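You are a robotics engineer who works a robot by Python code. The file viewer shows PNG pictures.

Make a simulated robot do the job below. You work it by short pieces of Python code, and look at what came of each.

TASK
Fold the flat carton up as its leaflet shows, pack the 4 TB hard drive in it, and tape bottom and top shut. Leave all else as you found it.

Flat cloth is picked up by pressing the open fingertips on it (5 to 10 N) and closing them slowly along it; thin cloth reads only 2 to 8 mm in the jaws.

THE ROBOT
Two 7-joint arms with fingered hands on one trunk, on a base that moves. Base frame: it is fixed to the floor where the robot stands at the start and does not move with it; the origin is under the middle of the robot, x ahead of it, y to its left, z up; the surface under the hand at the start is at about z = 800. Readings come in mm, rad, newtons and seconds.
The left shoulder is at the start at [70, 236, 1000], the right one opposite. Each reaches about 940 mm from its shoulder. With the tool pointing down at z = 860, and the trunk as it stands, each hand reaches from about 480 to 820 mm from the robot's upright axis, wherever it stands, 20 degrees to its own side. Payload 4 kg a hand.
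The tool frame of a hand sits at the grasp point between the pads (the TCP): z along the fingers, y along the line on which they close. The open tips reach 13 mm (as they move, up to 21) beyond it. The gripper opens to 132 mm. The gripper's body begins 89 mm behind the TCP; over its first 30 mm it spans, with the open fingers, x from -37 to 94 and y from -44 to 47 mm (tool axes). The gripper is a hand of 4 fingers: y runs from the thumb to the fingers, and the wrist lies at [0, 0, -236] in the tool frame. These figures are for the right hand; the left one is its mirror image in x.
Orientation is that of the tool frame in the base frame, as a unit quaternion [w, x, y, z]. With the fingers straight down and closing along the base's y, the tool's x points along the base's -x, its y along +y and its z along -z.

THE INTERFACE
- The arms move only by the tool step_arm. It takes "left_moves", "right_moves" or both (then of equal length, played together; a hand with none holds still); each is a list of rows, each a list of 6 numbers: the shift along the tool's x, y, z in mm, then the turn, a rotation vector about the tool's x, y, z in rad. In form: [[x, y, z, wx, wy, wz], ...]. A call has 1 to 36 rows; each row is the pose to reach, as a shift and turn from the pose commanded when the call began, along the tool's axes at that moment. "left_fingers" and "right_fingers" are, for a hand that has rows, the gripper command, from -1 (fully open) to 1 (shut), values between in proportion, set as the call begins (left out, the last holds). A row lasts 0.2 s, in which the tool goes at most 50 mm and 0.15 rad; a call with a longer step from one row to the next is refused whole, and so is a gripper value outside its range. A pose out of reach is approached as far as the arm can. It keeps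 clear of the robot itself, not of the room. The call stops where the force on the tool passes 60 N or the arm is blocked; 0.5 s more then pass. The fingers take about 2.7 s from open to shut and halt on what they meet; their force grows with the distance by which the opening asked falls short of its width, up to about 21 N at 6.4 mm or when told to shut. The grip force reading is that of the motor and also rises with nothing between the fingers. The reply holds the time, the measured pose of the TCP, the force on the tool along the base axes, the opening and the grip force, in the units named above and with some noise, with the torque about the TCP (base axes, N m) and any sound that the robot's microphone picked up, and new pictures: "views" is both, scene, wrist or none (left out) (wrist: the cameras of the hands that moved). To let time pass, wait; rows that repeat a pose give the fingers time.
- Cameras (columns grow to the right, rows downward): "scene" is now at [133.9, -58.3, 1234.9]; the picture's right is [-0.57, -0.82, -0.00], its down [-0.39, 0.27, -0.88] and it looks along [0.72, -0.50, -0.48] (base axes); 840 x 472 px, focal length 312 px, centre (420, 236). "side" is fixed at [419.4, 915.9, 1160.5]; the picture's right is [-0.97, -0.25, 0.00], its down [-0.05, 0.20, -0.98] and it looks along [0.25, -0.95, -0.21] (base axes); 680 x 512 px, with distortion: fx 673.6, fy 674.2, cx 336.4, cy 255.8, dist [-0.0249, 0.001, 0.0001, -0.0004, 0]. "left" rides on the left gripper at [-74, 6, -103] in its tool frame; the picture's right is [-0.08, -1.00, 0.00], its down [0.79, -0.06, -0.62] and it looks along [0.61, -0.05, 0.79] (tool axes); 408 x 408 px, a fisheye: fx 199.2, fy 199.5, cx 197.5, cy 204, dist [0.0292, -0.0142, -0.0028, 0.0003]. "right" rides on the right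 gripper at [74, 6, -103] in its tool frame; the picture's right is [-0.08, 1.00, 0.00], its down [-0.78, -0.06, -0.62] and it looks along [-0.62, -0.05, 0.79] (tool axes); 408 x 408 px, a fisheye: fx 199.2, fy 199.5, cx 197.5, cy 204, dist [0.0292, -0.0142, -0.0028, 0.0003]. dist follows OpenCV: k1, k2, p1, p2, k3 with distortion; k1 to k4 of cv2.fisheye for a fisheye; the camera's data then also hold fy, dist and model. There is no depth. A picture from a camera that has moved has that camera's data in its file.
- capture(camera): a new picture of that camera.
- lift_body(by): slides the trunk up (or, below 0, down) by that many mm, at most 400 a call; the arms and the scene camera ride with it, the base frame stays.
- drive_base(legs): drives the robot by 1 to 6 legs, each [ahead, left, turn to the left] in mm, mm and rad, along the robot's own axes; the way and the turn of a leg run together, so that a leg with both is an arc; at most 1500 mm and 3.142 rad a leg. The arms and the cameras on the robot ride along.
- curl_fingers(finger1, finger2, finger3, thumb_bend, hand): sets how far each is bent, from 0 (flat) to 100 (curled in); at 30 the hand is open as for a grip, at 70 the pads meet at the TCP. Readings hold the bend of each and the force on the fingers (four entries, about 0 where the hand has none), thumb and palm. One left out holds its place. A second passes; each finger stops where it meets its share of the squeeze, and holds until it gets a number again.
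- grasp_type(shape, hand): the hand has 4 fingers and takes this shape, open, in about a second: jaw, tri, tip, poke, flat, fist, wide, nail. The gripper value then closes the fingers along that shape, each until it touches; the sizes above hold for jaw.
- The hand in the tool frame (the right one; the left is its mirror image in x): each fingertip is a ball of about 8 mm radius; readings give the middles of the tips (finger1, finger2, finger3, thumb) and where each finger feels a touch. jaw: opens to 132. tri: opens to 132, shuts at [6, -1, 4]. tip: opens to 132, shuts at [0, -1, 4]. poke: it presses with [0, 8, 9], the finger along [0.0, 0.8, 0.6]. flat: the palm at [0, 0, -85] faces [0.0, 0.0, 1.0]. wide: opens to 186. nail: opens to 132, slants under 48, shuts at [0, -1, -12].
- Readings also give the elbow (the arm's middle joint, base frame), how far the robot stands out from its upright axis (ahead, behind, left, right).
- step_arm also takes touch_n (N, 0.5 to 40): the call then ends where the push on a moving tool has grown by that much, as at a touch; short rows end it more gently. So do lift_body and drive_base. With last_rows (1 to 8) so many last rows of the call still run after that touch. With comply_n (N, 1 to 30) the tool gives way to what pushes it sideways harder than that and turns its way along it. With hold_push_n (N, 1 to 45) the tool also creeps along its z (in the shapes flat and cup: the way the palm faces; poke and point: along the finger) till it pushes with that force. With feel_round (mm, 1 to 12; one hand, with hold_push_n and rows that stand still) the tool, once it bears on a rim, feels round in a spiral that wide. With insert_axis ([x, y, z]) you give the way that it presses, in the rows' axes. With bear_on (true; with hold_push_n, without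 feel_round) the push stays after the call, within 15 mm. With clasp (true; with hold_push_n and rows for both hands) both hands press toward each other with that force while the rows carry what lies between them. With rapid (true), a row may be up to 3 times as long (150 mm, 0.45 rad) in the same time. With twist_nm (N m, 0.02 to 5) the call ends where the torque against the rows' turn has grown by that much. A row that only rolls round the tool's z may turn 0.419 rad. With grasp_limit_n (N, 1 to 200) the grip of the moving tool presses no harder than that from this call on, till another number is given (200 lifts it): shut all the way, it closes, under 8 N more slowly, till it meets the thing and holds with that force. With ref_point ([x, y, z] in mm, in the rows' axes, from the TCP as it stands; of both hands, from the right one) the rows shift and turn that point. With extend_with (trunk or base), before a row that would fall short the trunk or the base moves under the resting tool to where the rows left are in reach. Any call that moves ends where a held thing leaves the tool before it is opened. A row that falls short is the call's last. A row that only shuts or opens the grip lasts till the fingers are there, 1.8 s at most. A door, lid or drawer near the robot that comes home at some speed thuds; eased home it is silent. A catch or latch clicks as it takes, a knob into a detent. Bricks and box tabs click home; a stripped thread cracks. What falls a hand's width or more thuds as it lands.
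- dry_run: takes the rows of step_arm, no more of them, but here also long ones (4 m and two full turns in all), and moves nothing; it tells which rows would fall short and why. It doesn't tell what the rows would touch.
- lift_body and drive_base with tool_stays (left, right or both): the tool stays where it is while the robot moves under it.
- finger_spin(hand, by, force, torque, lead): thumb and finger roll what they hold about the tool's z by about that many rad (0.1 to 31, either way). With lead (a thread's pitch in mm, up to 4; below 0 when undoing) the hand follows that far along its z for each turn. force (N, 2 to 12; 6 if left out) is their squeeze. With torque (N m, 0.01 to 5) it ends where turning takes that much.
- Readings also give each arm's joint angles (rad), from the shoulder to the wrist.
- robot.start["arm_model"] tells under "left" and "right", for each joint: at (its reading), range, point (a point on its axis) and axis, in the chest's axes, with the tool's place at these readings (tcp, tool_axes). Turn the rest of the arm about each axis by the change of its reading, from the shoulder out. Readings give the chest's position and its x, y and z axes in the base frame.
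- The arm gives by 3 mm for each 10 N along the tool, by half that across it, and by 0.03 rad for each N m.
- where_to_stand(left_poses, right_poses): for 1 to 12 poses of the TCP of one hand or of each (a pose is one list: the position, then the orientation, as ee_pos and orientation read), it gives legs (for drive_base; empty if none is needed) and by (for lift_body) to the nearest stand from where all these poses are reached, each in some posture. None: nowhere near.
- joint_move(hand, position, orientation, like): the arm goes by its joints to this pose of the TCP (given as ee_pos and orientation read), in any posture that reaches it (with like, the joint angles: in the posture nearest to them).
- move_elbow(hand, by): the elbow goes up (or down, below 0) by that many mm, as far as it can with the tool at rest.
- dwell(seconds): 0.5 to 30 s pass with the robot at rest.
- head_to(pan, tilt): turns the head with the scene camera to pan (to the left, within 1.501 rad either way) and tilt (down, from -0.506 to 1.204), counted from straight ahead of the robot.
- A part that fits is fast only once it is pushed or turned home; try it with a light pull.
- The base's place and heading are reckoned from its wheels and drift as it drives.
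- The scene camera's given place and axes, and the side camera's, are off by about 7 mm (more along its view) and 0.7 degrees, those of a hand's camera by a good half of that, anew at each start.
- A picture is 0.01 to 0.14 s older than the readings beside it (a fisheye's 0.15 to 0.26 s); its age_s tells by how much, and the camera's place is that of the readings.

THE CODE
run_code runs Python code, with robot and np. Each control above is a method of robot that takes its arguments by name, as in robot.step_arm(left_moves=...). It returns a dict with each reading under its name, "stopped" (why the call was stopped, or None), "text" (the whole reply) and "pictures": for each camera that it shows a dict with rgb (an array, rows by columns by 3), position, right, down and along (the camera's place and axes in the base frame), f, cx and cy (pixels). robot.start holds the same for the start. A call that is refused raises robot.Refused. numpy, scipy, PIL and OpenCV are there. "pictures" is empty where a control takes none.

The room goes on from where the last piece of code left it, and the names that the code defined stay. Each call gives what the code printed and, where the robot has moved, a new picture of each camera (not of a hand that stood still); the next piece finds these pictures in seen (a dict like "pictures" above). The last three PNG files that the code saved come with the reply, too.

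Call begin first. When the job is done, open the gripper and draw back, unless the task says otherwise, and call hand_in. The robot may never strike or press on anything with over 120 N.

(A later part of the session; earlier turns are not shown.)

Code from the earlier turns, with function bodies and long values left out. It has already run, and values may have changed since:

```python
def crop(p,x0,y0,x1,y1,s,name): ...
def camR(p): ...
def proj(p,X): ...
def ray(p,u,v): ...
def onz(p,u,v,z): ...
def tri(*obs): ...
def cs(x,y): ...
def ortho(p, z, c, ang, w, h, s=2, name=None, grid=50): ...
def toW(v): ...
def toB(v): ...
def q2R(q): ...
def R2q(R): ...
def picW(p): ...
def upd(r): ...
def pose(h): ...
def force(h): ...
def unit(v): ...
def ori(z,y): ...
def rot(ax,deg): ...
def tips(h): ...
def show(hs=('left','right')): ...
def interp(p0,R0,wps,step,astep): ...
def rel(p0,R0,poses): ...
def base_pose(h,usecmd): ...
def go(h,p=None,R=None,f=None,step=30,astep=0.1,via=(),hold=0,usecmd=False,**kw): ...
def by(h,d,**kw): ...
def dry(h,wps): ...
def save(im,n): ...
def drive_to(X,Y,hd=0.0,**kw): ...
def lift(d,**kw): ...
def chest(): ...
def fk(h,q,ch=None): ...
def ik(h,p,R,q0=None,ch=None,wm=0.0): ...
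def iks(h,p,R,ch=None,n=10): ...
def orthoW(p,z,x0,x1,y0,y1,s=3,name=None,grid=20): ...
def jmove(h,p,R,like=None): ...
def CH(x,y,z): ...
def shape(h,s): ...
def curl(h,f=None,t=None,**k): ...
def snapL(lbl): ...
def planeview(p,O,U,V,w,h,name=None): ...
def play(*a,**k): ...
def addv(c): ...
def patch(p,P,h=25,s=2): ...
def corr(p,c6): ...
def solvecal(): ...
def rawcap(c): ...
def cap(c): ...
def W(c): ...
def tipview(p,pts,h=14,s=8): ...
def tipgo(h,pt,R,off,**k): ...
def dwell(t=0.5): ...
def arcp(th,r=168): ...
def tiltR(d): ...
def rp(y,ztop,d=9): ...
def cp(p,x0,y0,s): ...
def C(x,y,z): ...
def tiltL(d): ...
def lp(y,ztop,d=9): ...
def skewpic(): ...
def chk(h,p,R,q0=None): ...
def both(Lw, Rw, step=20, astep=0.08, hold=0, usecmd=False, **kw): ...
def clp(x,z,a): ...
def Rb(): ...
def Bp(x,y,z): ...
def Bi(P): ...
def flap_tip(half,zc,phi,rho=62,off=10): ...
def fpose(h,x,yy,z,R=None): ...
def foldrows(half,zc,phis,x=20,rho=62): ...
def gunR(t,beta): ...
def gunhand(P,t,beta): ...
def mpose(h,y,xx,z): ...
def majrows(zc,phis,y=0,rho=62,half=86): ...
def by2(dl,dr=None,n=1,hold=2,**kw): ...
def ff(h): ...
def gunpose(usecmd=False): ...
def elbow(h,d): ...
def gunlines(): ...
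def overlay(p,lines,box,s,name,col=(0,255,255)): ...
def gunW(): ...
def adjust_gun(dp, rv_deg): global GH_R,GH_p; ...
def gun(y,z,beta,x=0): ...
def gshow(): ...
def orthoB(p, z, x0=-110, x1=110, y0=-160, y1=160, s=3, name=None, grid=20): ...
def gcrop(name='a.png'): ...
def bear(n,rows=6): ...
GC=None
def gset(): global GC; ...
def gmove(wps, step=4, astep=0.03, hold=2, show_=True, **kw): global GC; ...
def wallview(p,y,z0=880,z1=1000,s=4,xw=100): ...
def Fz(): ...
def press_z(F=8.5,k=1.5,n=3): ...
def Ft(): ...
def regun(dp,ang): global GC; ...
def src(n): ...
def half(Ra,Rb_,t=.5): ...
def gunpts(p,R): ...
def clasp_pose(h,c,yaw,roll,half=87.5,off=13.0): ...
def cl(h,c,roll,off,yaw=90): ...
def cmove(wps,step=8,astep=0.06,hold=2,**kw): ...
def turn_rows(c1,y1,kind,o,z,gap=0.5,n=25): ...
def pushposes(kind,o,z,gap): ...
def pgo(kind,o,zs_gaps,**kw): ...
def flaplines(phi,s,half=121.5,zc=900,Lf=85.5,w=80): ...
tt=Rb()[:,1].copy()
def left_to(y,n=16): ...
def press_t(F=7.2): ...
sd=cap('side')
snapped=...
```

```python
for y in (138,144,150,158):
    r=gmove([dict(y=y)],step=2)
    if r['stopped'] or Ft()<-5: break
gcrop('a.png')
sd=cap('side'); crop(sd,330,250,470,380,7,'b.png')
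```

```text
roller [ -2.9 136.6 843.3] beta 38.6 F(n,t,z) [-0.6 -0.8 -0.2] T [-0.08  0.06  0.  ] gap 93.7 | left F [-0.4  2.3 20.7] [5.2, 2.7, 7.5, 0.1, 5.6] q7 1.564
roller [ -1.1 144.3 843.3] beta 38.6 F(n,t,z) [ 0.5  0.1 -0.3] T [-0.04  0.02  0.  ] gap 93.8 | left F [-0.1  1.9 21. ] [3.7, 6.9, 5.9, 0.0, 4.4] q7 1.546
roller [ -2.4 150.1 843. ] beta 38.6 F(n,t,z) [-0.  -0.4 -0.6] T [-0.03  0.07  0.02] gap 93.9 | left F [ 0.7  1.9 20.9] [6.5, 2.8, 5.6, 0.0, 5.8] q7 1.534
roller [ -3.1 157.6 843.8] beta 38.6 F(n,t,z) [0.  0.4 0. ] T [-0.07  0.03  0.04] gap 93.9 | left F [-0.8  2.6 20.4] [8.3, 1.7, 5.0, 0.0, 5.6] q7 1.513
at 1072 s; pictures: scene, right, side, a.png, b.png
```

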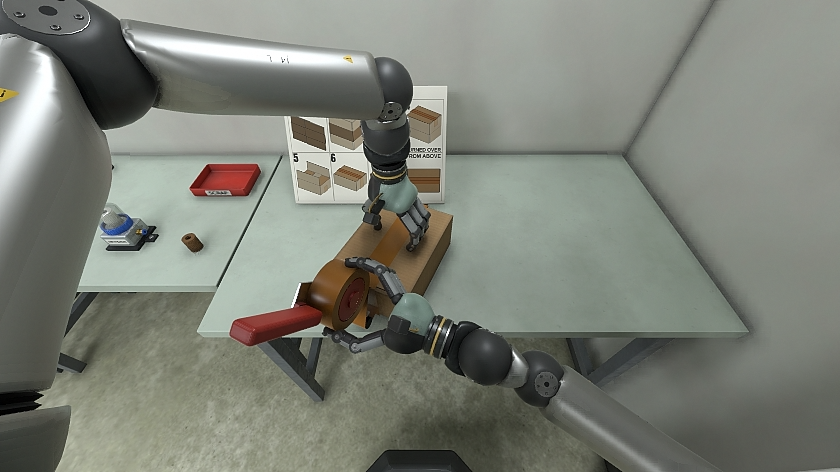

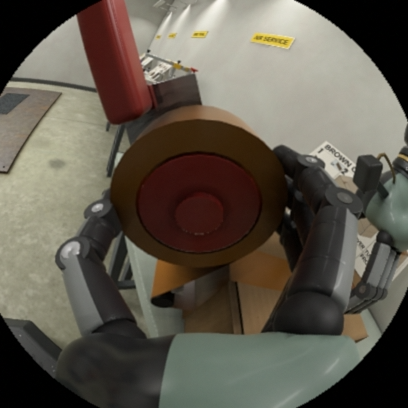

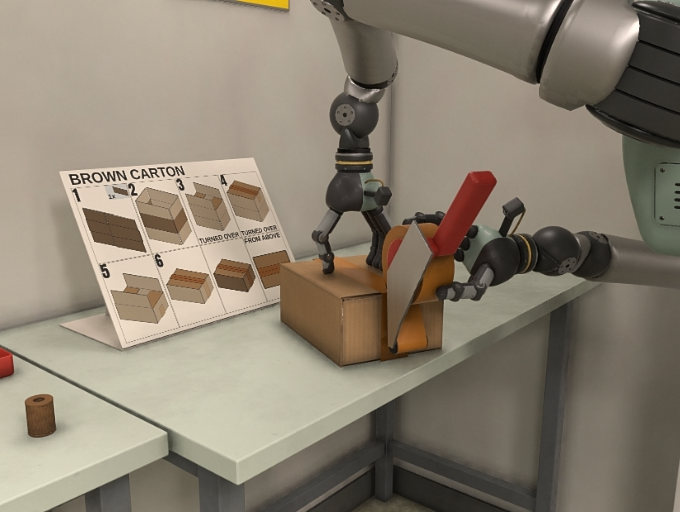

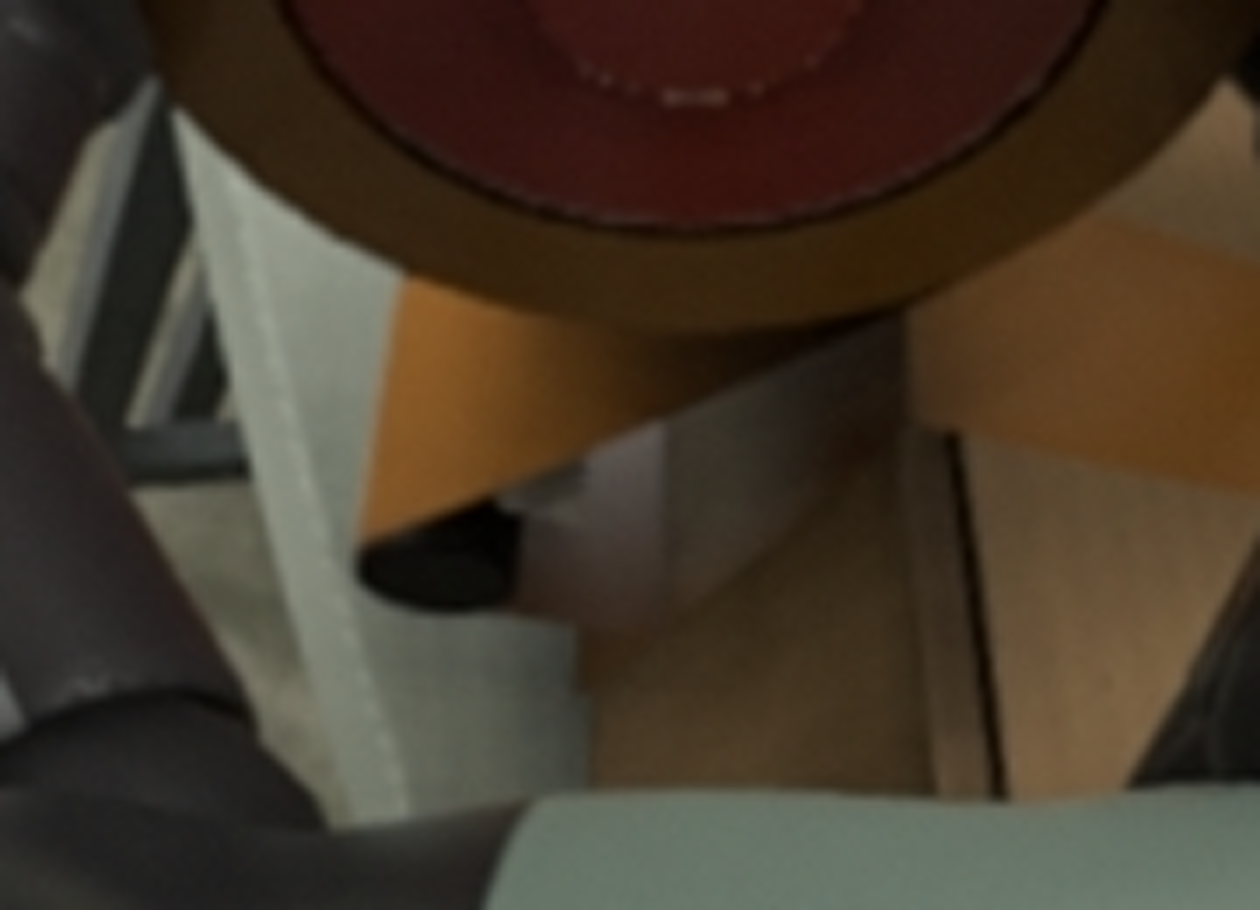

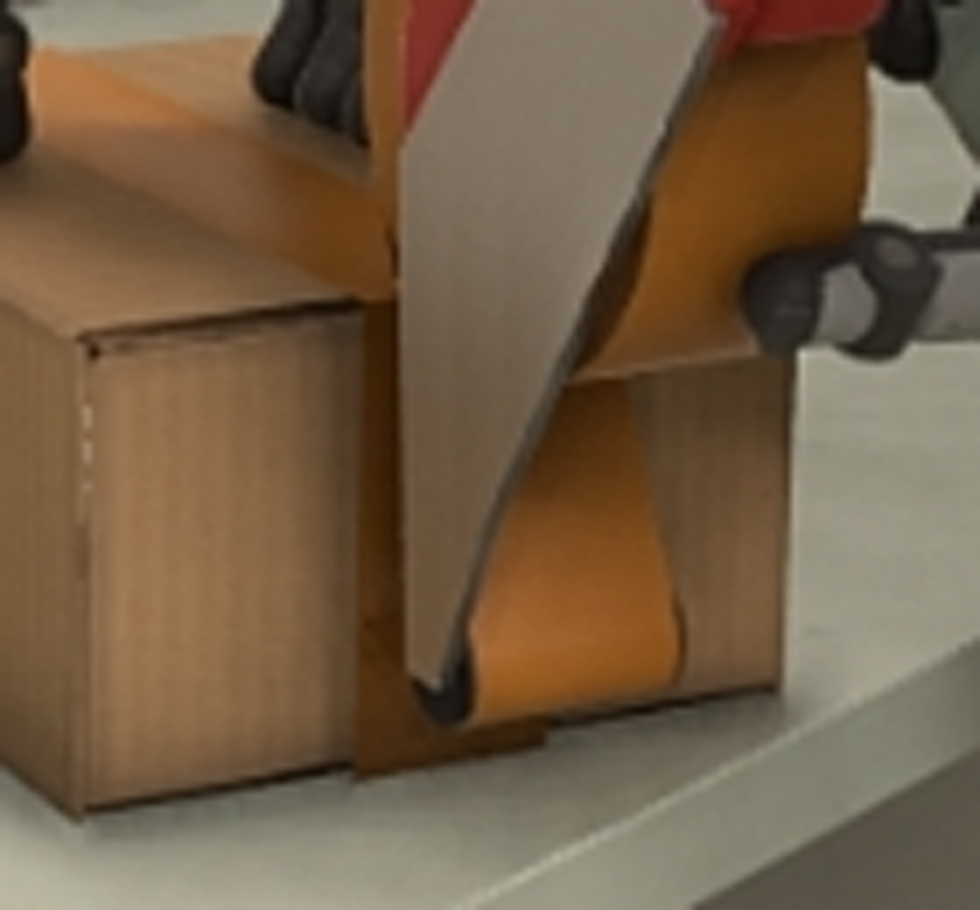

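```python
PSI=3.0
def gun(y,z,beta,x=0): return gunhand(Bp(x,y,z),rot([0,0,1],PSI)@tt,beta)
pc=cap('right'); overlay(pc,gunW(),(100,220,280,350),6,'a.png')
r=go('right',*gun(145,843,55,-1.5),step=3,astep=0.03,hold=2,quiet=True); GC=dict(x=-1.5,y=145,z=843,beta=55); gshow()
gmove([dict(y=135)],step=2)
for i in range(5):
    f=Ft()
    if f>5.8: break
    gmove([dict(y=GC['y']-np.clip((7-f)/1.1,1,3.5))],step=1.5,hold=3)
r=gmove([dict(z=832)],step=2.5)
snapped='snap' in r['text']
for b in (50,47,45,43.5,42,40.5,39):
    if snapped: break
    r=gmove([dict(beta=b)],astep=0.02)
    if 'snap' in r['text']: snapped=True; break
    if r['stopped'] or Ft()>13: break
    if Ft()<4.5 or Ft()>10.5: press_t(7)
print(snapped,GC); gcrop('b.png')
```

```text
roller [  0.3 145.1 840.8] beta 54.8 F(n,t,z) [ 0.7 -0.1 -0.1] T [-0.07  0.07 -0.02] gap 93.9 | left F [ 1.6 -0.3 19.5] [9.4, 4.3, 2.7, 0.0, 3.1] q7 1.227
roller [  0.2 135.5 841.4] beta 55.0 F(n,t,z) [-0.9  0.1 -0.3] T [-0.07  0.04  0.02] gap 93.9 | left F [ 0.9  1.1 20.2] [6.3, 6.0, 3.1, 0.0, 5.5] q7 1.25
roller [ -0.1 133.3 840.4] beta 54.4 F(n,t,z) [-0.6  2.6 -0.4] T [ 0.19  0.06 -0.03] gap 93.9 | left F [ 0.9  0.7 19.6] [9.4, 2.1, 3.4, 0.0, 5.8] q7 1.264
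roller [  0.8 131.8 841.1] beta 54.0 F(n,t,z) [-1.2  5.9  1.3] T [ 0.56  0.1  -0.01] gap 94.0 | left F [ 1.8 -0.4 19.7] [11.4, 3.2, 1.8, 0.1, 3.9] q7 1.281
roller [ -2.4 132.5 829.5] beta 53.8 F(n,t,z) [-0.3  5.4  0.2] T [0.54 0.05 0.  ] gap 94.0 | left F [ 0.4  0.  20.1] [10.8, 2.8, 1.5, 0.0, 5.6] q7 1.264
roller [ -0.1 131.8 829.8] beta 49.3 F(n,t,z) [-0.4  5.6 -0.4] T [ 0.6   0.08 -0.02] gap 94.0 | left F [ 1.   0.3 21.2] [6.9, 6.6, 2.1, 0.0, 4.9] q7 1.37
roller [ -0.5 131.6 831.3] beta 46.5 F(n,t,z) [0.4 5.6 0.4] T [ 0.46  0.06 -0.03] gap 94.0 | left F [ 1.1 -0.6 21.6] [8.6, 3.3, 3.4, 0.0, 5.1] q7 1.429
roller [  0.2 132.4 831.7] beta 44.8 F(n,t,z) [0.4 9.  0.1] T [ 0.33  0.1  -0.06] gap 94.2 | left F [-0.1 -2.1 19.7] [6.8, 7.3, 1.3, 0.1, 4.0] q7 1.461
roller [ -1.8 135.1 833.1] beta 42.8 F(n,t,z) [ 0.5 11.5  2.8] T [ 0.32  0.04 -0.11] gap 94.2 | left F [ 0.6 -1.2 20.5] [6.5, 6.4, 0.7, 0.1, 6.5] q7 1.501
roller [ -2.  135.2 833. ] beta 43.0 F(n,t,z) [-0.1  6.4  1.7] T [ 0.19  0.01 -0.03] gap 94.2 | left F [ 0.5 -1.1 19.6] [3.4, 8.6, 1.7, 0.1, 6.5] q7 1.494
roller [ -0.4 136.7 831.7] beta 41.6 F(n,t,z) [0.5 8.8 1.3] T [ 0.29  0.04 -0.07] gap 94.5 | left F [ 0.1 -1.4 19.6] [8.5, 3.5, 1.4, 0.0, 6.5] q7 1.527
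roller [  1.5 138.  832.4] beta 39.9 F(n,t,z) [-0.1 11.4  2.7] T [ 0.38  0.1  -0.15] gap 94.5 | left F [ 1.3 -1.6 20.4] [10.5, 0.0, 3.3, 0.0, 6.0] q7 1.553
roller [  0.3 138.5 833.5] beta 40.1 F(n,t,z) [-1.2  6.9  2.7] T [ 0.2   0.05 -0.09] gap 94.5 | left F [ 0.1 -0.9 20.9] [6.6, 2.6, 2.3, 0.1, 9.2] q7 1.545
roller [ -0.2 139.2 833.6] beta 38.6 F(n,t,z) [-0.2  9.2  3.1] T [ 0.31  0.07 -0.05] gap 94.5 | left F [ 1.7 -0.4 19.5] [9.7, 3.2, 3.5, 0.0, 3.3] q7 1.585
False {'x': -1.5, 'y': np.float64(134.0), 'z': 832, 'beta': 39}
at 1093 s; pictures: scene, right, side, a.png, b.png
```

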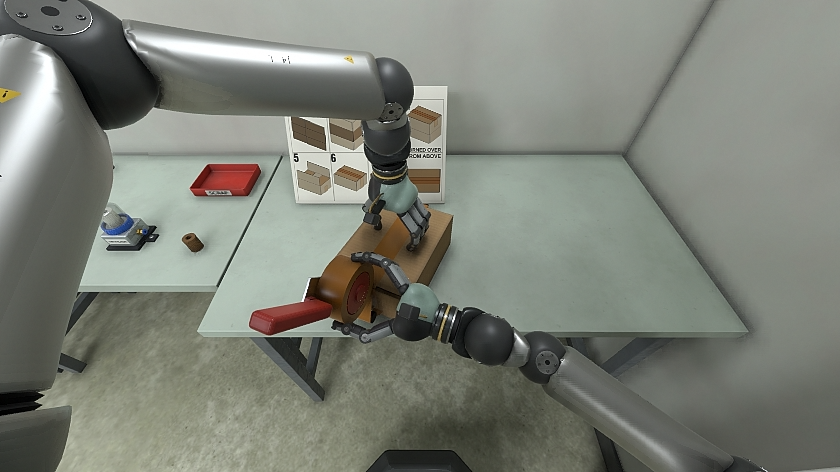

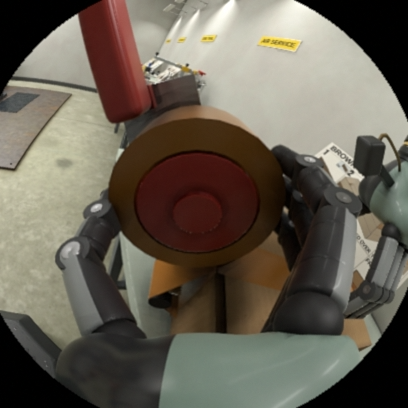

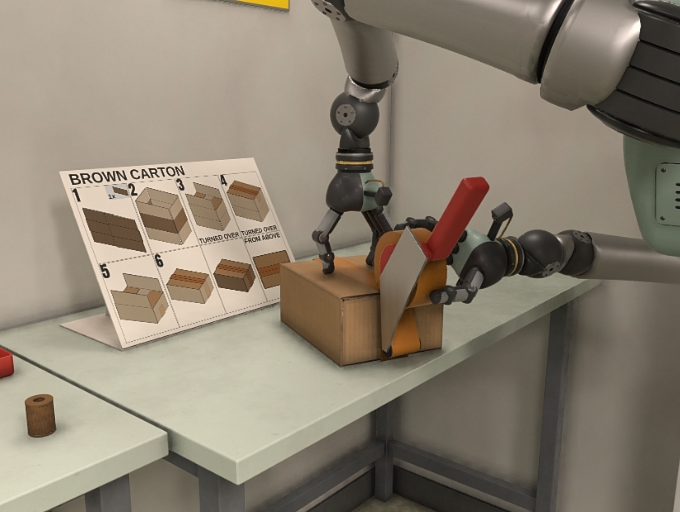

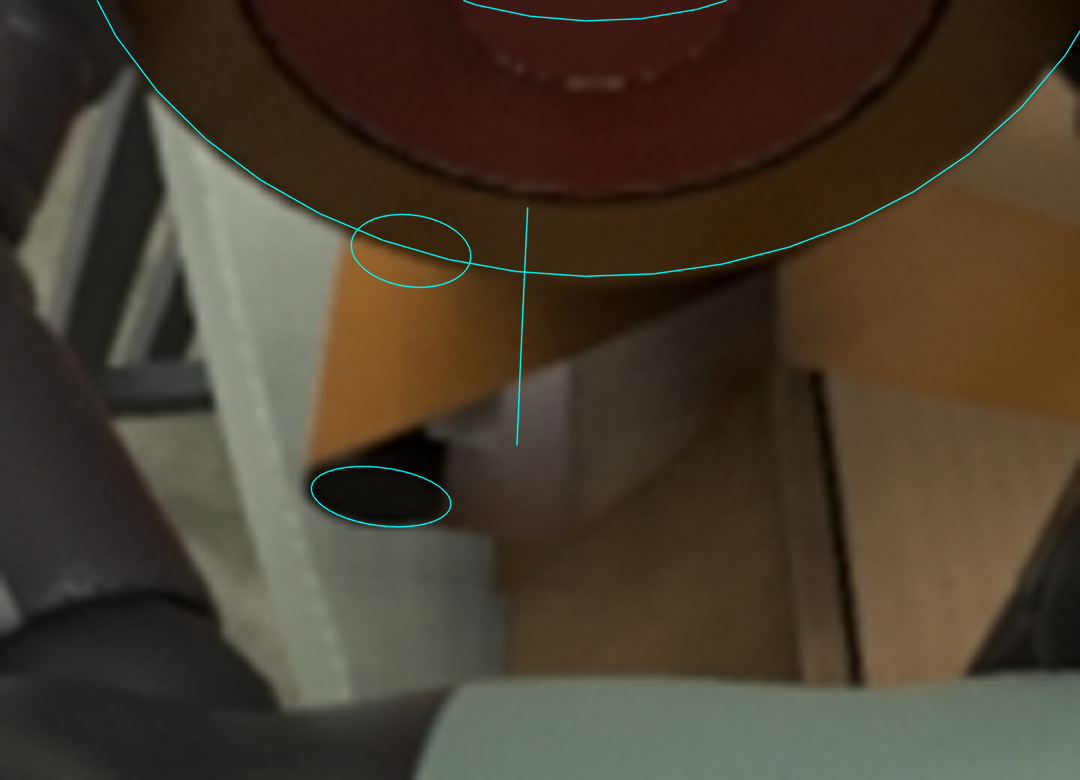

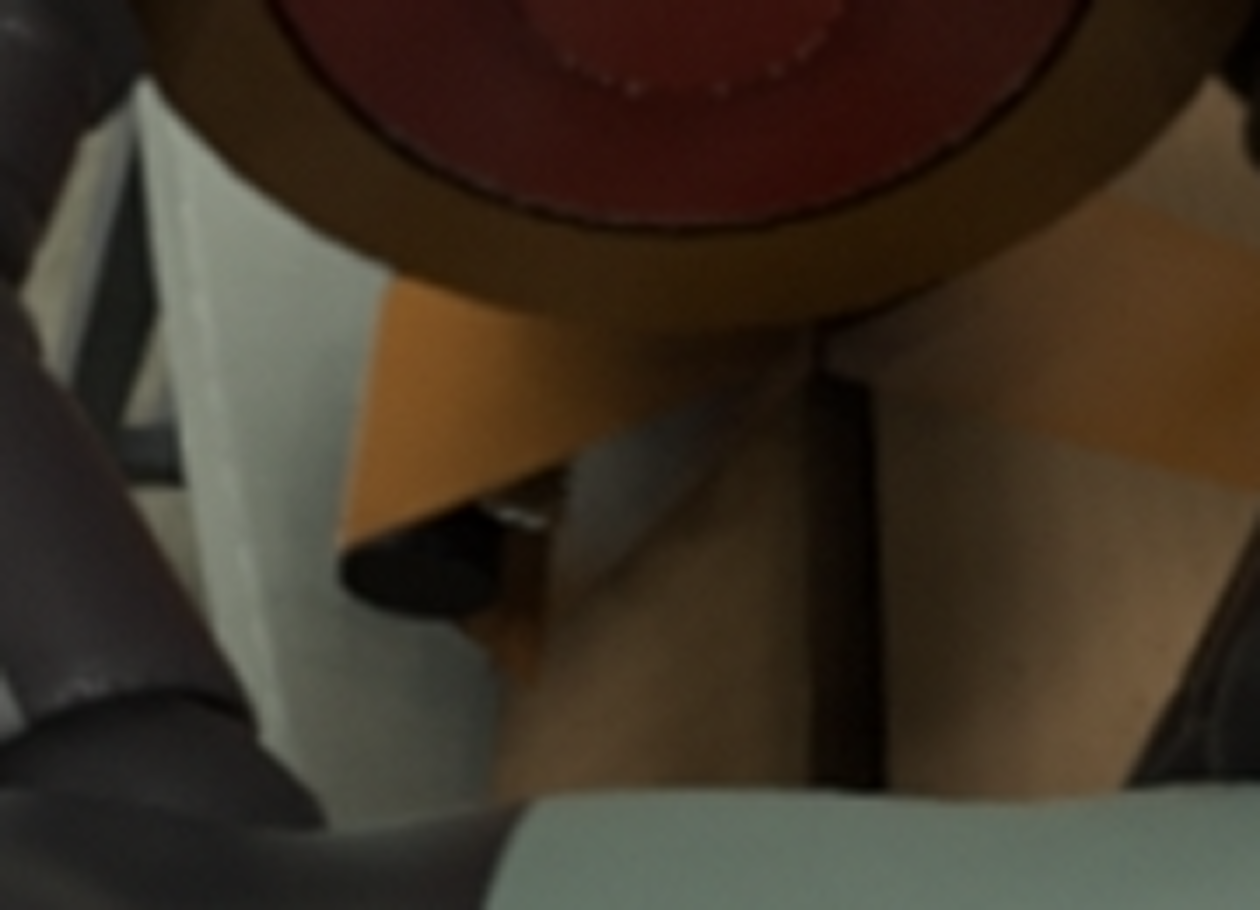

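```python
gmove([dict(y=141,beta=48),dict(y=139,beta=58)],step=2,astep=0.03)
PSI=1.0
r=go('right',*gun(139,850,60,-1.5),step=3,astep=0.03,hold=1,quiet=True); GC=dict(x=-1.5,y=139,z=850,beta=60); gshow()
for z in (865,878,890):
    r=gmove([dict(z=z)],step=3)
    if r['stopped'] or np.hypot(Ft(),Fz())>5: break
gcrop('a.png')
sd=cap('side'); crop(sd,330,250,470,380,7,'b.png')
```

```text
roller [ -1.2 139.  831. ] beta 58.0 F(n,t,z) [-0.2 -0.1 -0.7] T [-0.01  0.03 -0.01] gap 95.1 | left F [ 1.1  0.7 20.7] [9.9, 2.9, 1.8, 0.0, 6.4] q7 1.159
roller [ -1.1 139.  849.9] beta 60.0 F(n,t,z) [-0.2  0.4 -1.1] T [-0.05  0.05  0.01] gap 94.6 | left F [ 0.6  0.8 20.7] [6.8, 1.6, 6.5, 0.0, 6.5] q7 1.112
roller [ -0.4 138.8 866.7] beta 60.1 F(n,t,z) [-0.1  0.9  0.7] T [-0.06  0.09 -0.02] gap 94.6 | left F [ 0.6  0.8 21. ] [6.1, 7.6, 1.1, 0.0, 6.4] q7 1.138
roller [ -0.1 138.1 877.3] beta 59.9 F(n,t,z) [ 0.  -0.3 -0.7] T [-0.08  0.08  0.02] gap 94.6 | left F [ 0.1  0.  20.5] [6.3, 7.4, 1.1, 0.0, 6.3] q7 1.166
roller [ -0.2 138.1 889.4] beta 59.9 F(n,t,z) [ 0.  -0.3 -0.2] T [-0.09  0.08  0.  ] gap 94.6 | left F [ 1.   0.5 21.2] [9.8, 0.1, 4.5, 0.0, 6.6] q7 1.189
at 1102 s; pictures: scene, right, side, a.png, b.png
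```

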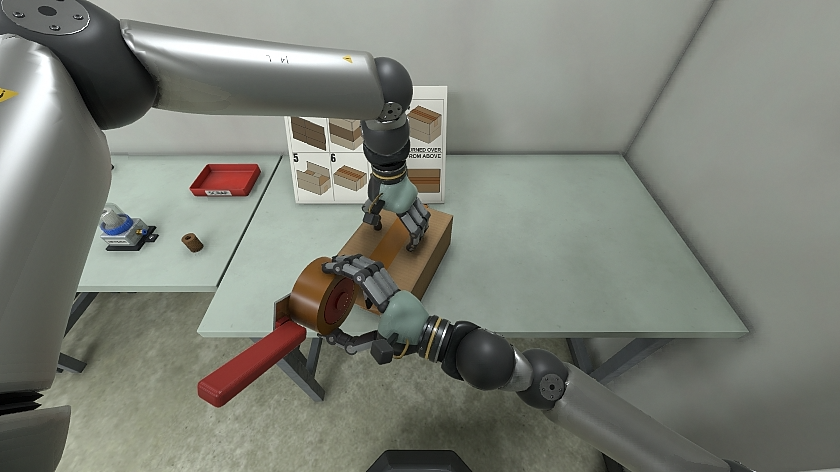

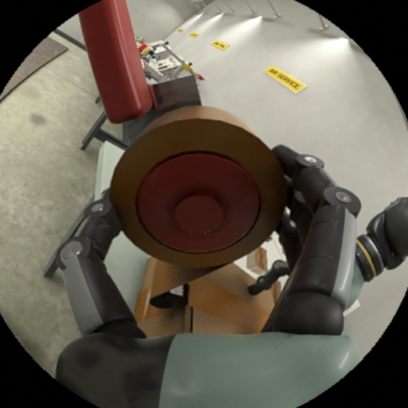

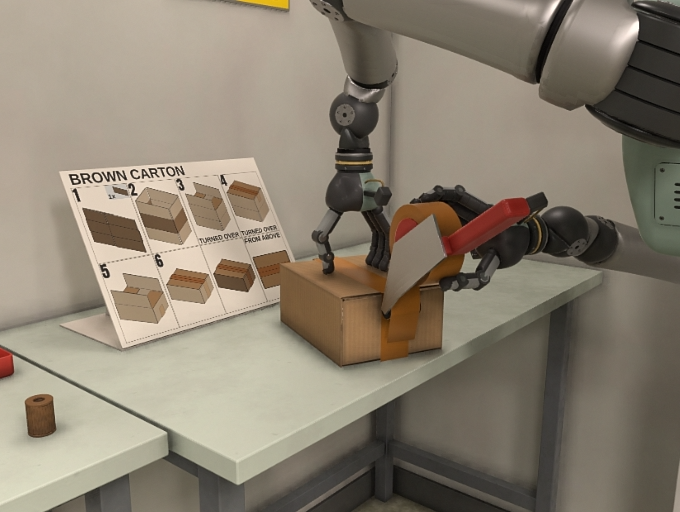

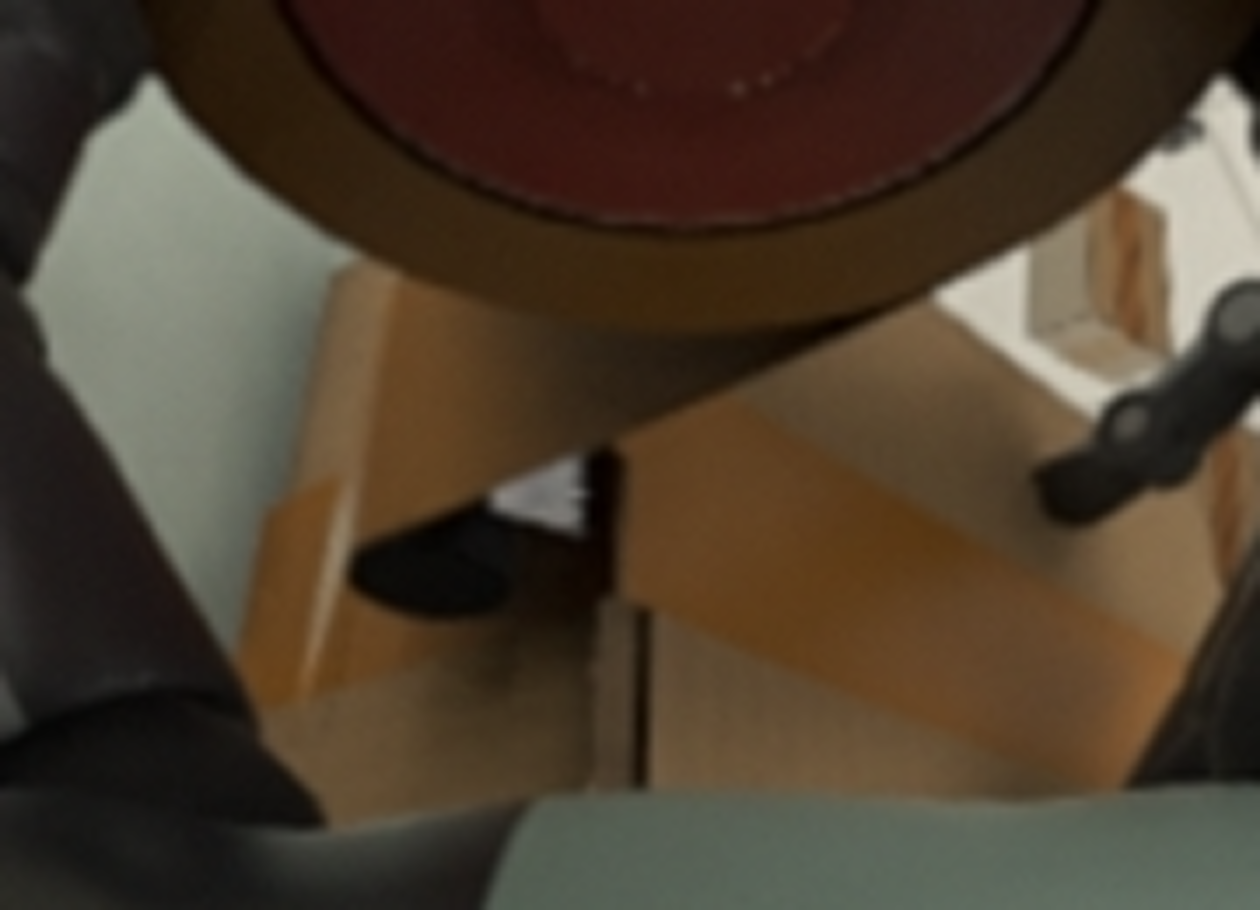

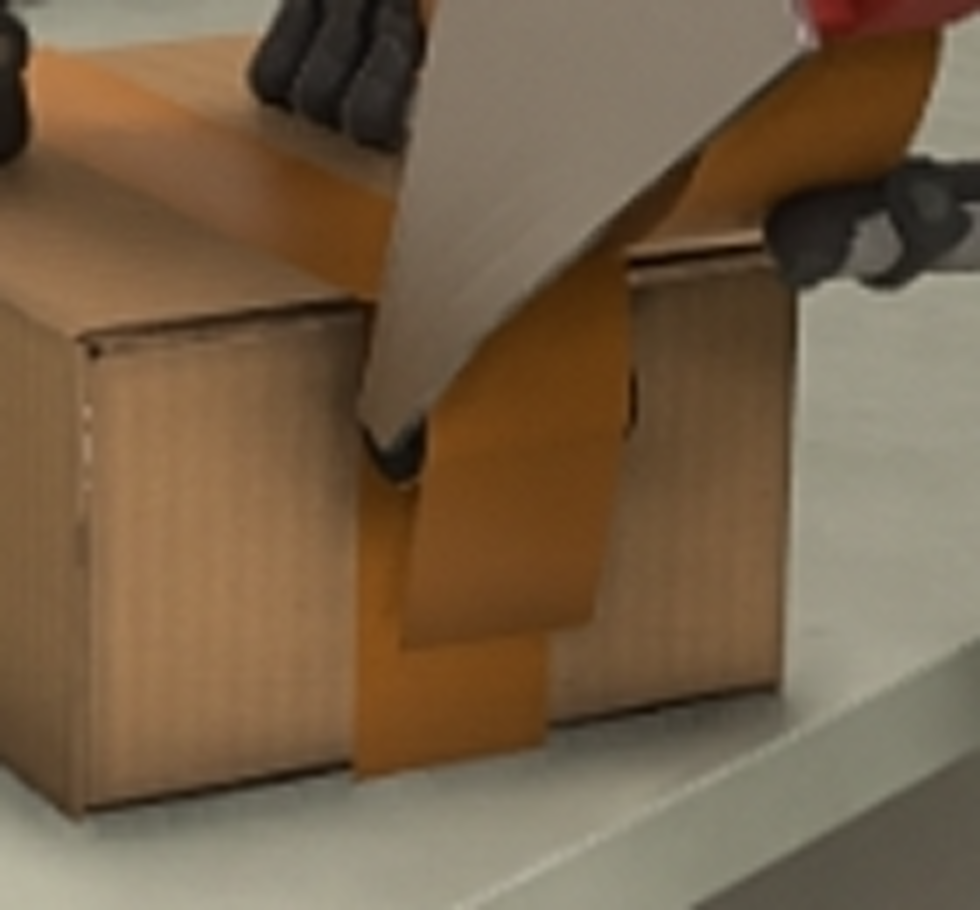

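```python
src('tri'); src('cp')
pc=cap('right'); sd=cap('side'); sc=cap('scene')
def px(x0,y0,s,u,v): return x0+(u+.5)/s-.5,y0+(v+.5)/s-.5
X=tri((sd,*px(330,250,7,592,622)),(pc,*px(100,220,7,305,705))); print(X, Bi(X[0] if isinstance(X,tuple) else X))
def onbox(p,u,v,ax,val):
    o,d=ray(p,u,v); ob=Bi(o); db=Rb().T@d; return (ob+db*(val-ob[ax])/db[ax]).round(1)
for name,(u,v) in dict(spanL=(405,648),spanR=(592,622),stripL=(358,778),stripR=(546,745),topL=(362,300)).items():
    print(name,[onbox(sd,*px(330,250,7,u,v),1,y).tolist() for y in (123,135,145)])
crop(pc,110,250,230,345,10,'a.png'); crop(sc,330,270,430,350,10,'b.png')
```

```text
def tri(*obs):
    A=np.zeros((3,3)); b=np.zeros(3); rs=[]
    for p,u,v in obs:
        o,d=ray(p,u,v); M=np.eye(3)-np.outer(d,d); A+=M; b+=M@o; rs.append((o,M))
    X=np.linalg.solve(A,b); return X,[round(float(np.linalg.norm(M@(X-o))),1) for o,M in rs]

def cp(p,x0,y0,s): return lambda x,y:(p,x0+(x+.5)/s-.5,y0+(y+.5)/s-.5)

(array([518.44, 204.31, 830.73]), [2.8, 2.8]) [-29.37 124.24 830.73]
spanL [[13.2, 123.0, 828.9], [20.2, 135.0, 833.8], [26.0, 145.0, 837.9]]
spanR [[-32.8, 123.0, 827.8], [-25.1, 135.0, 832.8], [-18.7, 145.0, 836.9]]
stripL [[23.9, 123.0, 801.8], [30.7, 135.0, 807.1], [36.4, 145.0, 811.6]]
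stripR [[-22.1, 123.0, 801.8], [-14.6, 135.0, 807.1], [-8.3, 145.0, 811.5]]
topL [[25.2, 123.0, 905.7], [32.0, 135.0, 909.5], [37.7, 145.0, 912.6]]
at 1102 s; pictures: a.png, b.png
```

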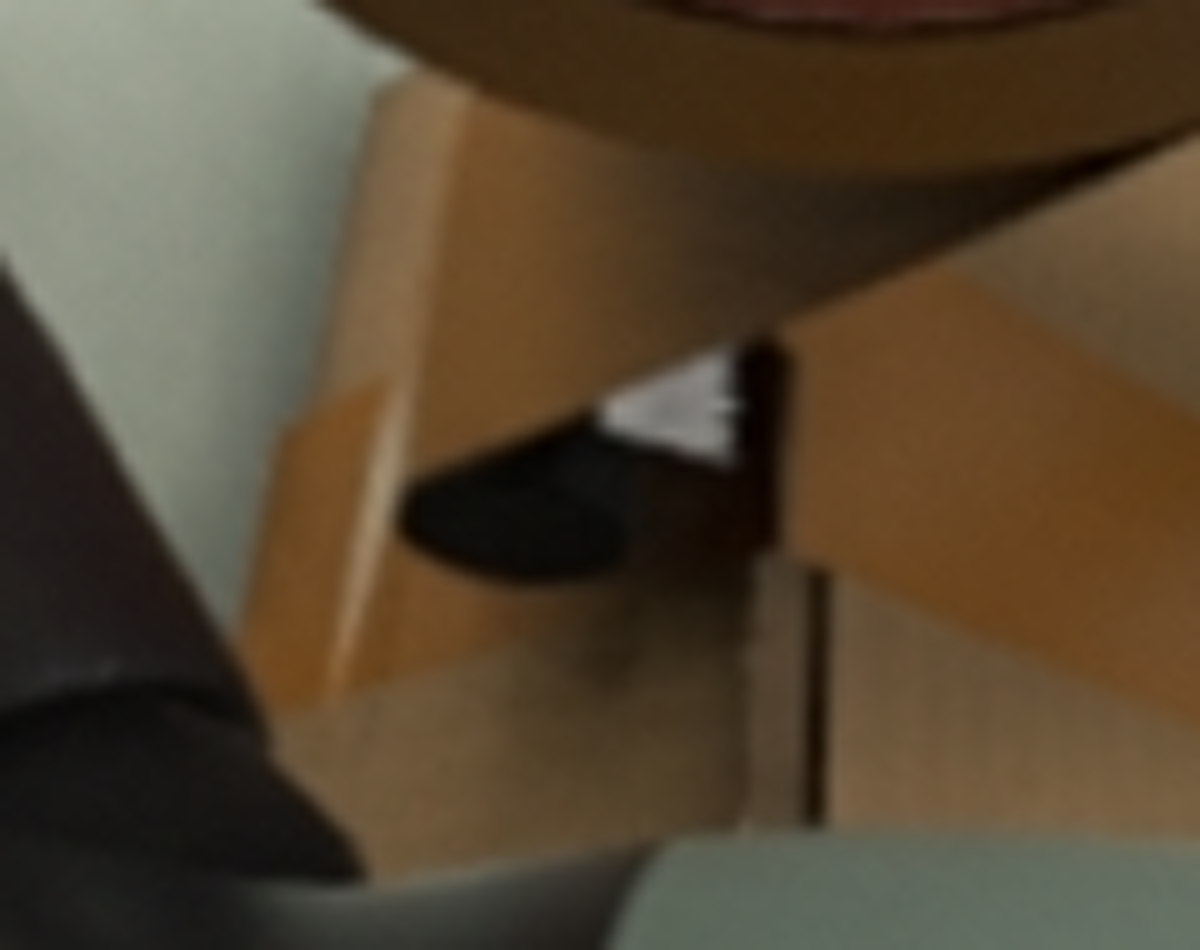

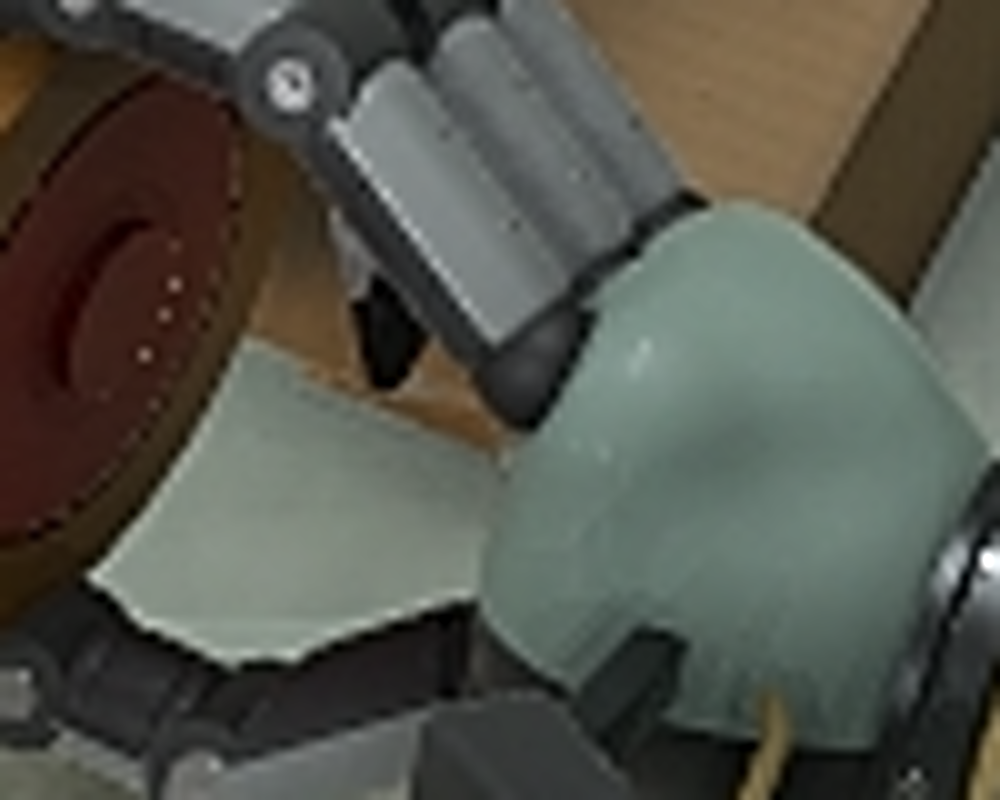

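```python
gmove([dict(y=134.5)],step=2)
for i in range(5):
    f=Ft()
    if f>5.8: break
    gmove([dict(y=GC['y']-np.clip((7-f)/1.1,1,3.5))],step=1.5,hold=3)
for z in (881,872):
    r=gmove([dict(z=z)],step=2.5); press_t(7)
print(GC); gcrop('a.png')
sd=cap('side'); crop(sd,330,250,470,380,7,'b.png')
```

```text
roller [ -1.2 133.5 890.2] beta 60.0 F(n,t,z) [ 1.1 -0.1  1.4] T [-0.01  0.07 -0.02] gap 94.6 | left F [ 1.1  0.2 21.6] [7.5, 6.6, 0.5, 0.0, 6.1] q7 1.203
roller [ -1.3 131.6 889.9] beta 59.7 F(n,t,z) [ 0.2  0.4 -1.3] T [0.08 0.06 0.03] gap 94.6 | left F [ 0.7 -0.2 21.8] [6.9, 4.9, 1.7, 0.1, 7.7] q7 1.215
  >> heard: snap, rip
roller [ -0.  132.  888.9] beta 59.1 F(n,t,z) [-0.2  5.2 -0.1] T [0.5  0.09 0.04] gap 94.5 | left F [ 0.  -1.5 20.6] [9.3, 2.7, 1.8, 0.0, 6.6] q7 1.232
roller [  0.1 131.6 889. ] beta 59.0 F(n,t,z) [-0.2  6.5  0.5] T [0.6  0.13 0.03] gap 94.4 | left F [ 1.1 -0.8 20.6] [10.4, 1.6, 2.1, 0.1, 6.0] q7 1.237
roller [ -0.6 130.6 880.1] beta 59.2 F(n,t,z) [-1.   6.1  0. ] T [0.57 0.08 0.  ] gap 94.3 | left F [ 0.3 -0.3 19.2] [7.7, 5.0, 4.5, 0.0, 3.1] q7 1.215
roller [ -0.9 130.3 871.8] beta 58.9 F(n,t,z) [ 0.3  6.2 -0.1] T [0.63 0.06 0.03] gap 94.3 | left F [ 0.5 -0.  19.7] [3.8, 7.8, 1.8, 0.0, 6.9] q7 1.201
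{'x': -1.5, 'y': np.float64(125.82970442001931), 'z': 872, 'beta': 60}
at 1110 s; pictures: scene, right, side, a.png, b.png
```

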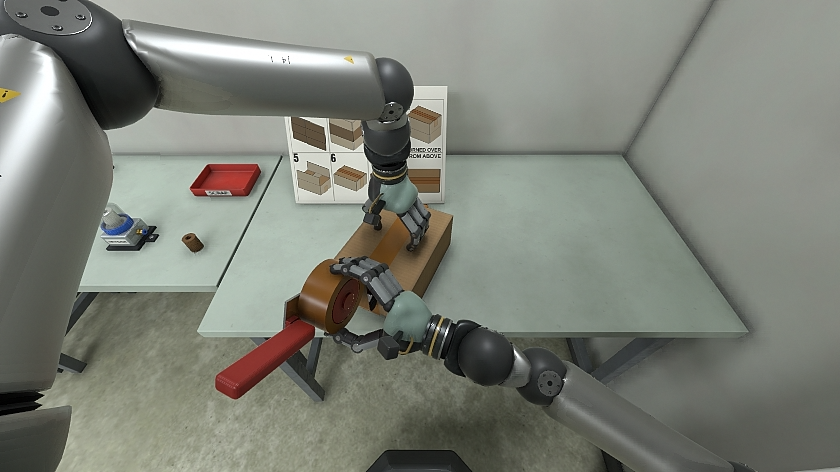

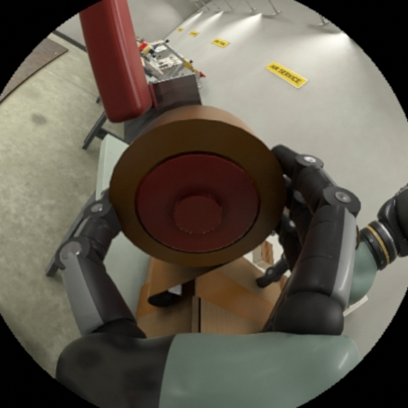

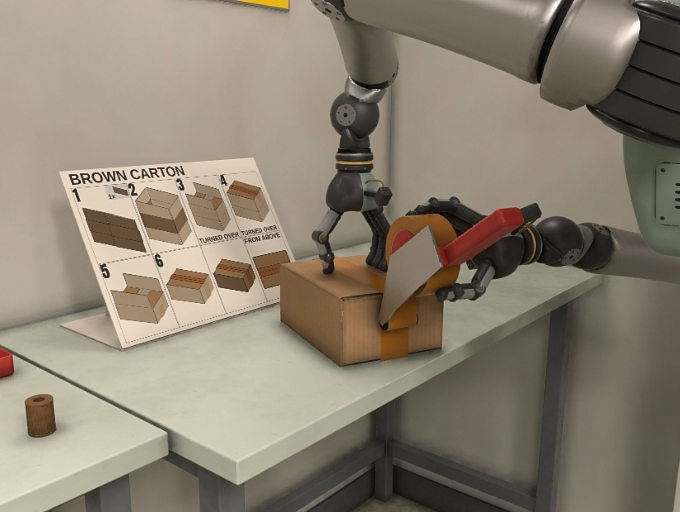

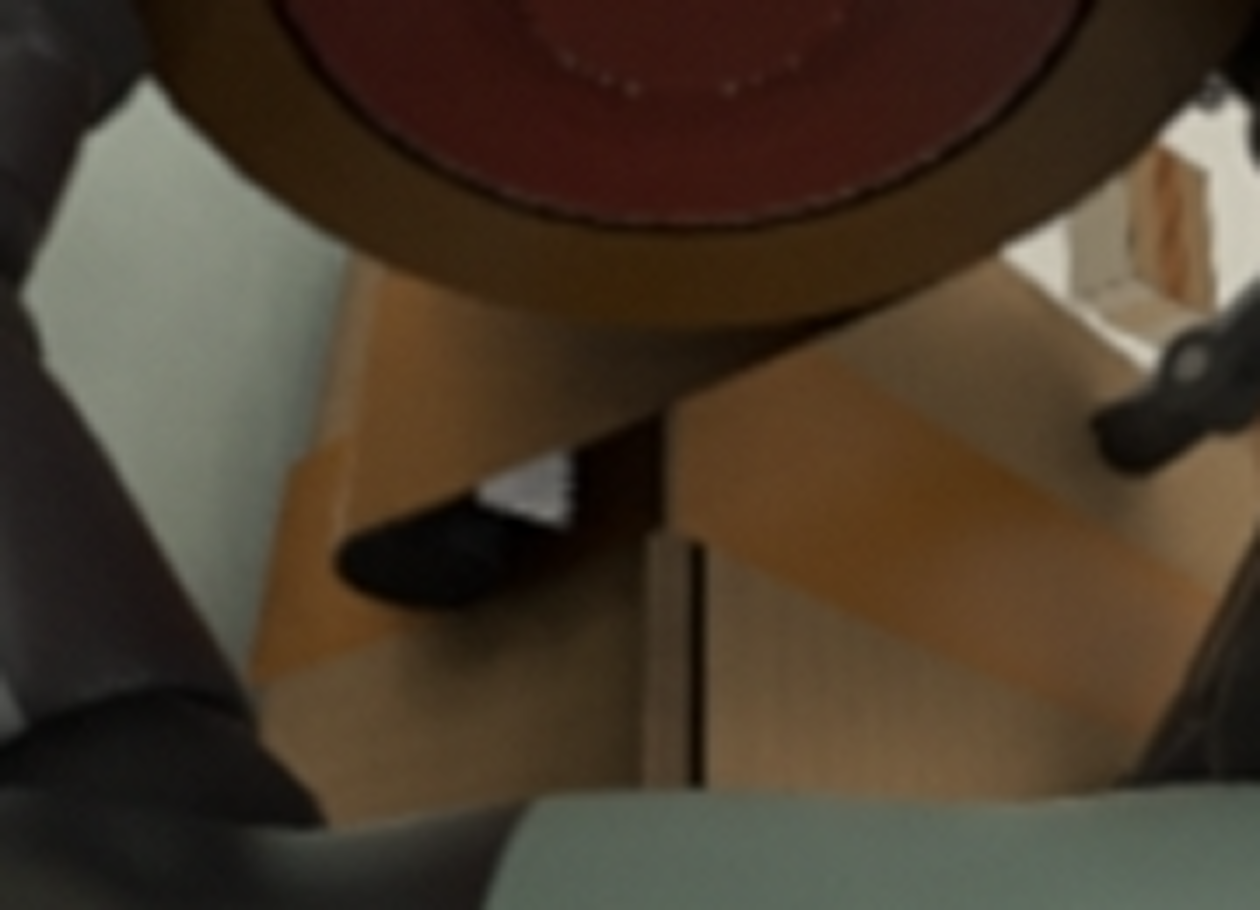

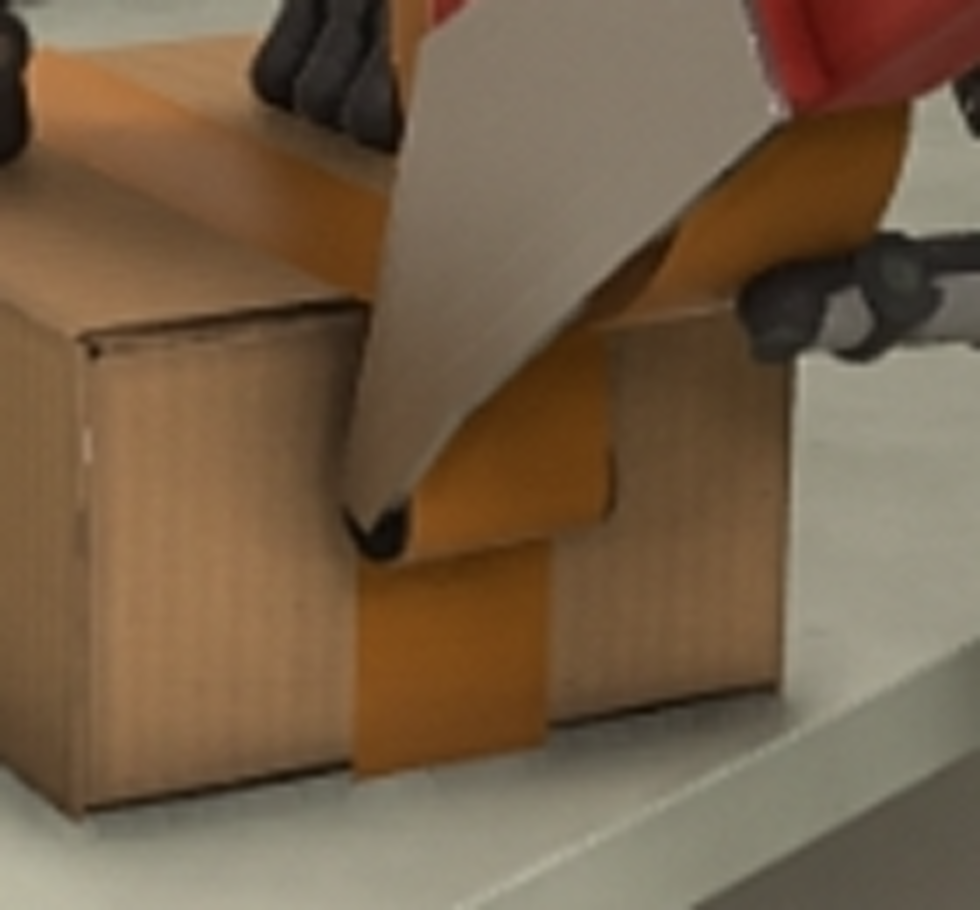

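```python
gmove([dict(z=870)],step=2)
snapped=False
for b in (54,49,46,44,42.5,41,39.5,38,36.5,35):
    r=gmove([dict(beta=b)],astep=0.02)
    if 'snap' in r['text']: snapped=True; break
    if r['stopped'] or Ft()>14: break
    if Ft()<4.5 or Ft()>11.5: press_t(7.5)
print(snapped,GC); gcrop('a.png')
```

```text
>> heard: rip
roller [ -0.6 131.  868.6] beta 58.8 F(n,t,z) [0.1 7.4 0.6] T [0.65 0.05 0.02] gap 94.0 | left F [ 0.8 -0.9 19.5] [4.7, 4.9, 4.8, 0.0, 5.6] q7 1.196
roller [ -1.  131.2 868.2] beta 52.9 F(n,t,z) [0.  5.4 0.3] T [0.56 0.05 0.  ] gap 94.0 | left F [ 0.2 -1.  21.2] [8.4, 3.0, 2.2, 0.1, 6.7] q7 1.332
roller [  0.2 129.  869.9] beta 48.1 F(n,t,z) [-0.4  5.2 -0.2] T [0.58 0.06 0.  ] gap 94.0 | left F [ 1.6 -1.  21.2] [10.8, 2.7, 0.9, 0.0, 6.1] q7 1.442
roller [ -1.3 129.6 869.5] beta 45.0 F(n,t,z) [ 0.4  5.3 -0.3] T [0.48 0.02 0.05] gap 94.0 | left F [-0.  -0.8 20.8] [6.3, 3.3, 4.6, 0.0, 6.8] q7 1.51
roller [ -1.2 128.7 869.2] beta 43.2 F(n,t,z) [0.4 4.4 0.1] T [0.41 0.07 0.01] gap 94.6 | left F [ 0.5 -0.5 20.6] [5.7, 4.8, 4.3, 0.0, 6.0] q7 1.55
  >> heard: snap
roller [ -1.7 129.4 869.9] beta 43.1 F(n,t,z) [-0.3  5.5 -0.6] T [ 0.53  0.08 -0.02] gap 94.5 | left F [ 0.7 -0.5 19.8] [6.3, 6.2, 1.8, 0.1, 6.0] q7 1.557
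roller [ -0.9 127.  870. ] beta 42.7 F(n,t,z) [0.6 7.9 0.6] T [ 0.69  0.08 -0.01] gap 94.3 | left F [ 0.1 -1.1 19.8] [9.8, 1.0, 2.7, 0.1, 6.6] q7 1.564
roller [ -0.9 129.  870.1] beta 41.2 F(n,t,z) [-0.6  8.2  0.1] T [ 0.77  0.05 -0.06] gap 94.2 | left F [-0.7 -2.2 19.9] [10.2, 2.4, 1.0, 0.0, 6.5] q7 1.597
roller [ -0.9 128.3 871. ] beta 39.5 F(n,t,z) [ 0.2 10.4  1.8] T [ 0.84  0.06 -0.11] gap 94.0 | left F [-0.7 -1.6 19.9] [10.8, 1.4, 1.2, 0.0, 6.2] q7 1.634
roller [ -1.4 129.6 870.1] beta 37.9 F(n,t,z) [-0.9 10.3  2.5] T [ 0.84  0.09 -0.07] gap 93.9 | left F [ 0.4 -1.1 20.8] [10.7, 3.1, 0.2, 0.1, 6.0] q7 1.663
roller [ -1.4 129.4 869.3] beta 36.3 F(n,t,z) [0.2 9.9 3.4] T [ 0.88  0.04 -0.15] gap 93.9 | left F [ 0.1 -1.7 19.4] [7.9, 6.9, 0.0, 0.0, 5.1] q7 1.7
roller [ -0.4 128.8 870.9] beta 35.0 F(n,t,z) [ 0.3 10.5  1.5] T [ 0.91  0.05 -0.1 ] gap 93.7 | left F [ 0.2 -1.3 20.5] [9.7, 2.8, 0.1, 0.0, 7.7] q7 1.728
roller [ -0.2 129.4 871.6] beta 33.2 F(n,t,z) [-0.1  9.8  0.8] T [ 0.91  0.02 -0.14] gap 93.6 | left F [ 1.7 -1.7 19.5] [11.1, 3.5, 1.1, 0.0, 4.2] q7 1.772
False {'x': -1.5, 'y': np.float64(121.2256401481022), 'z': 870, 'beta': 35}
at 1126 s; pictures: scene, right, side, a.png
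```

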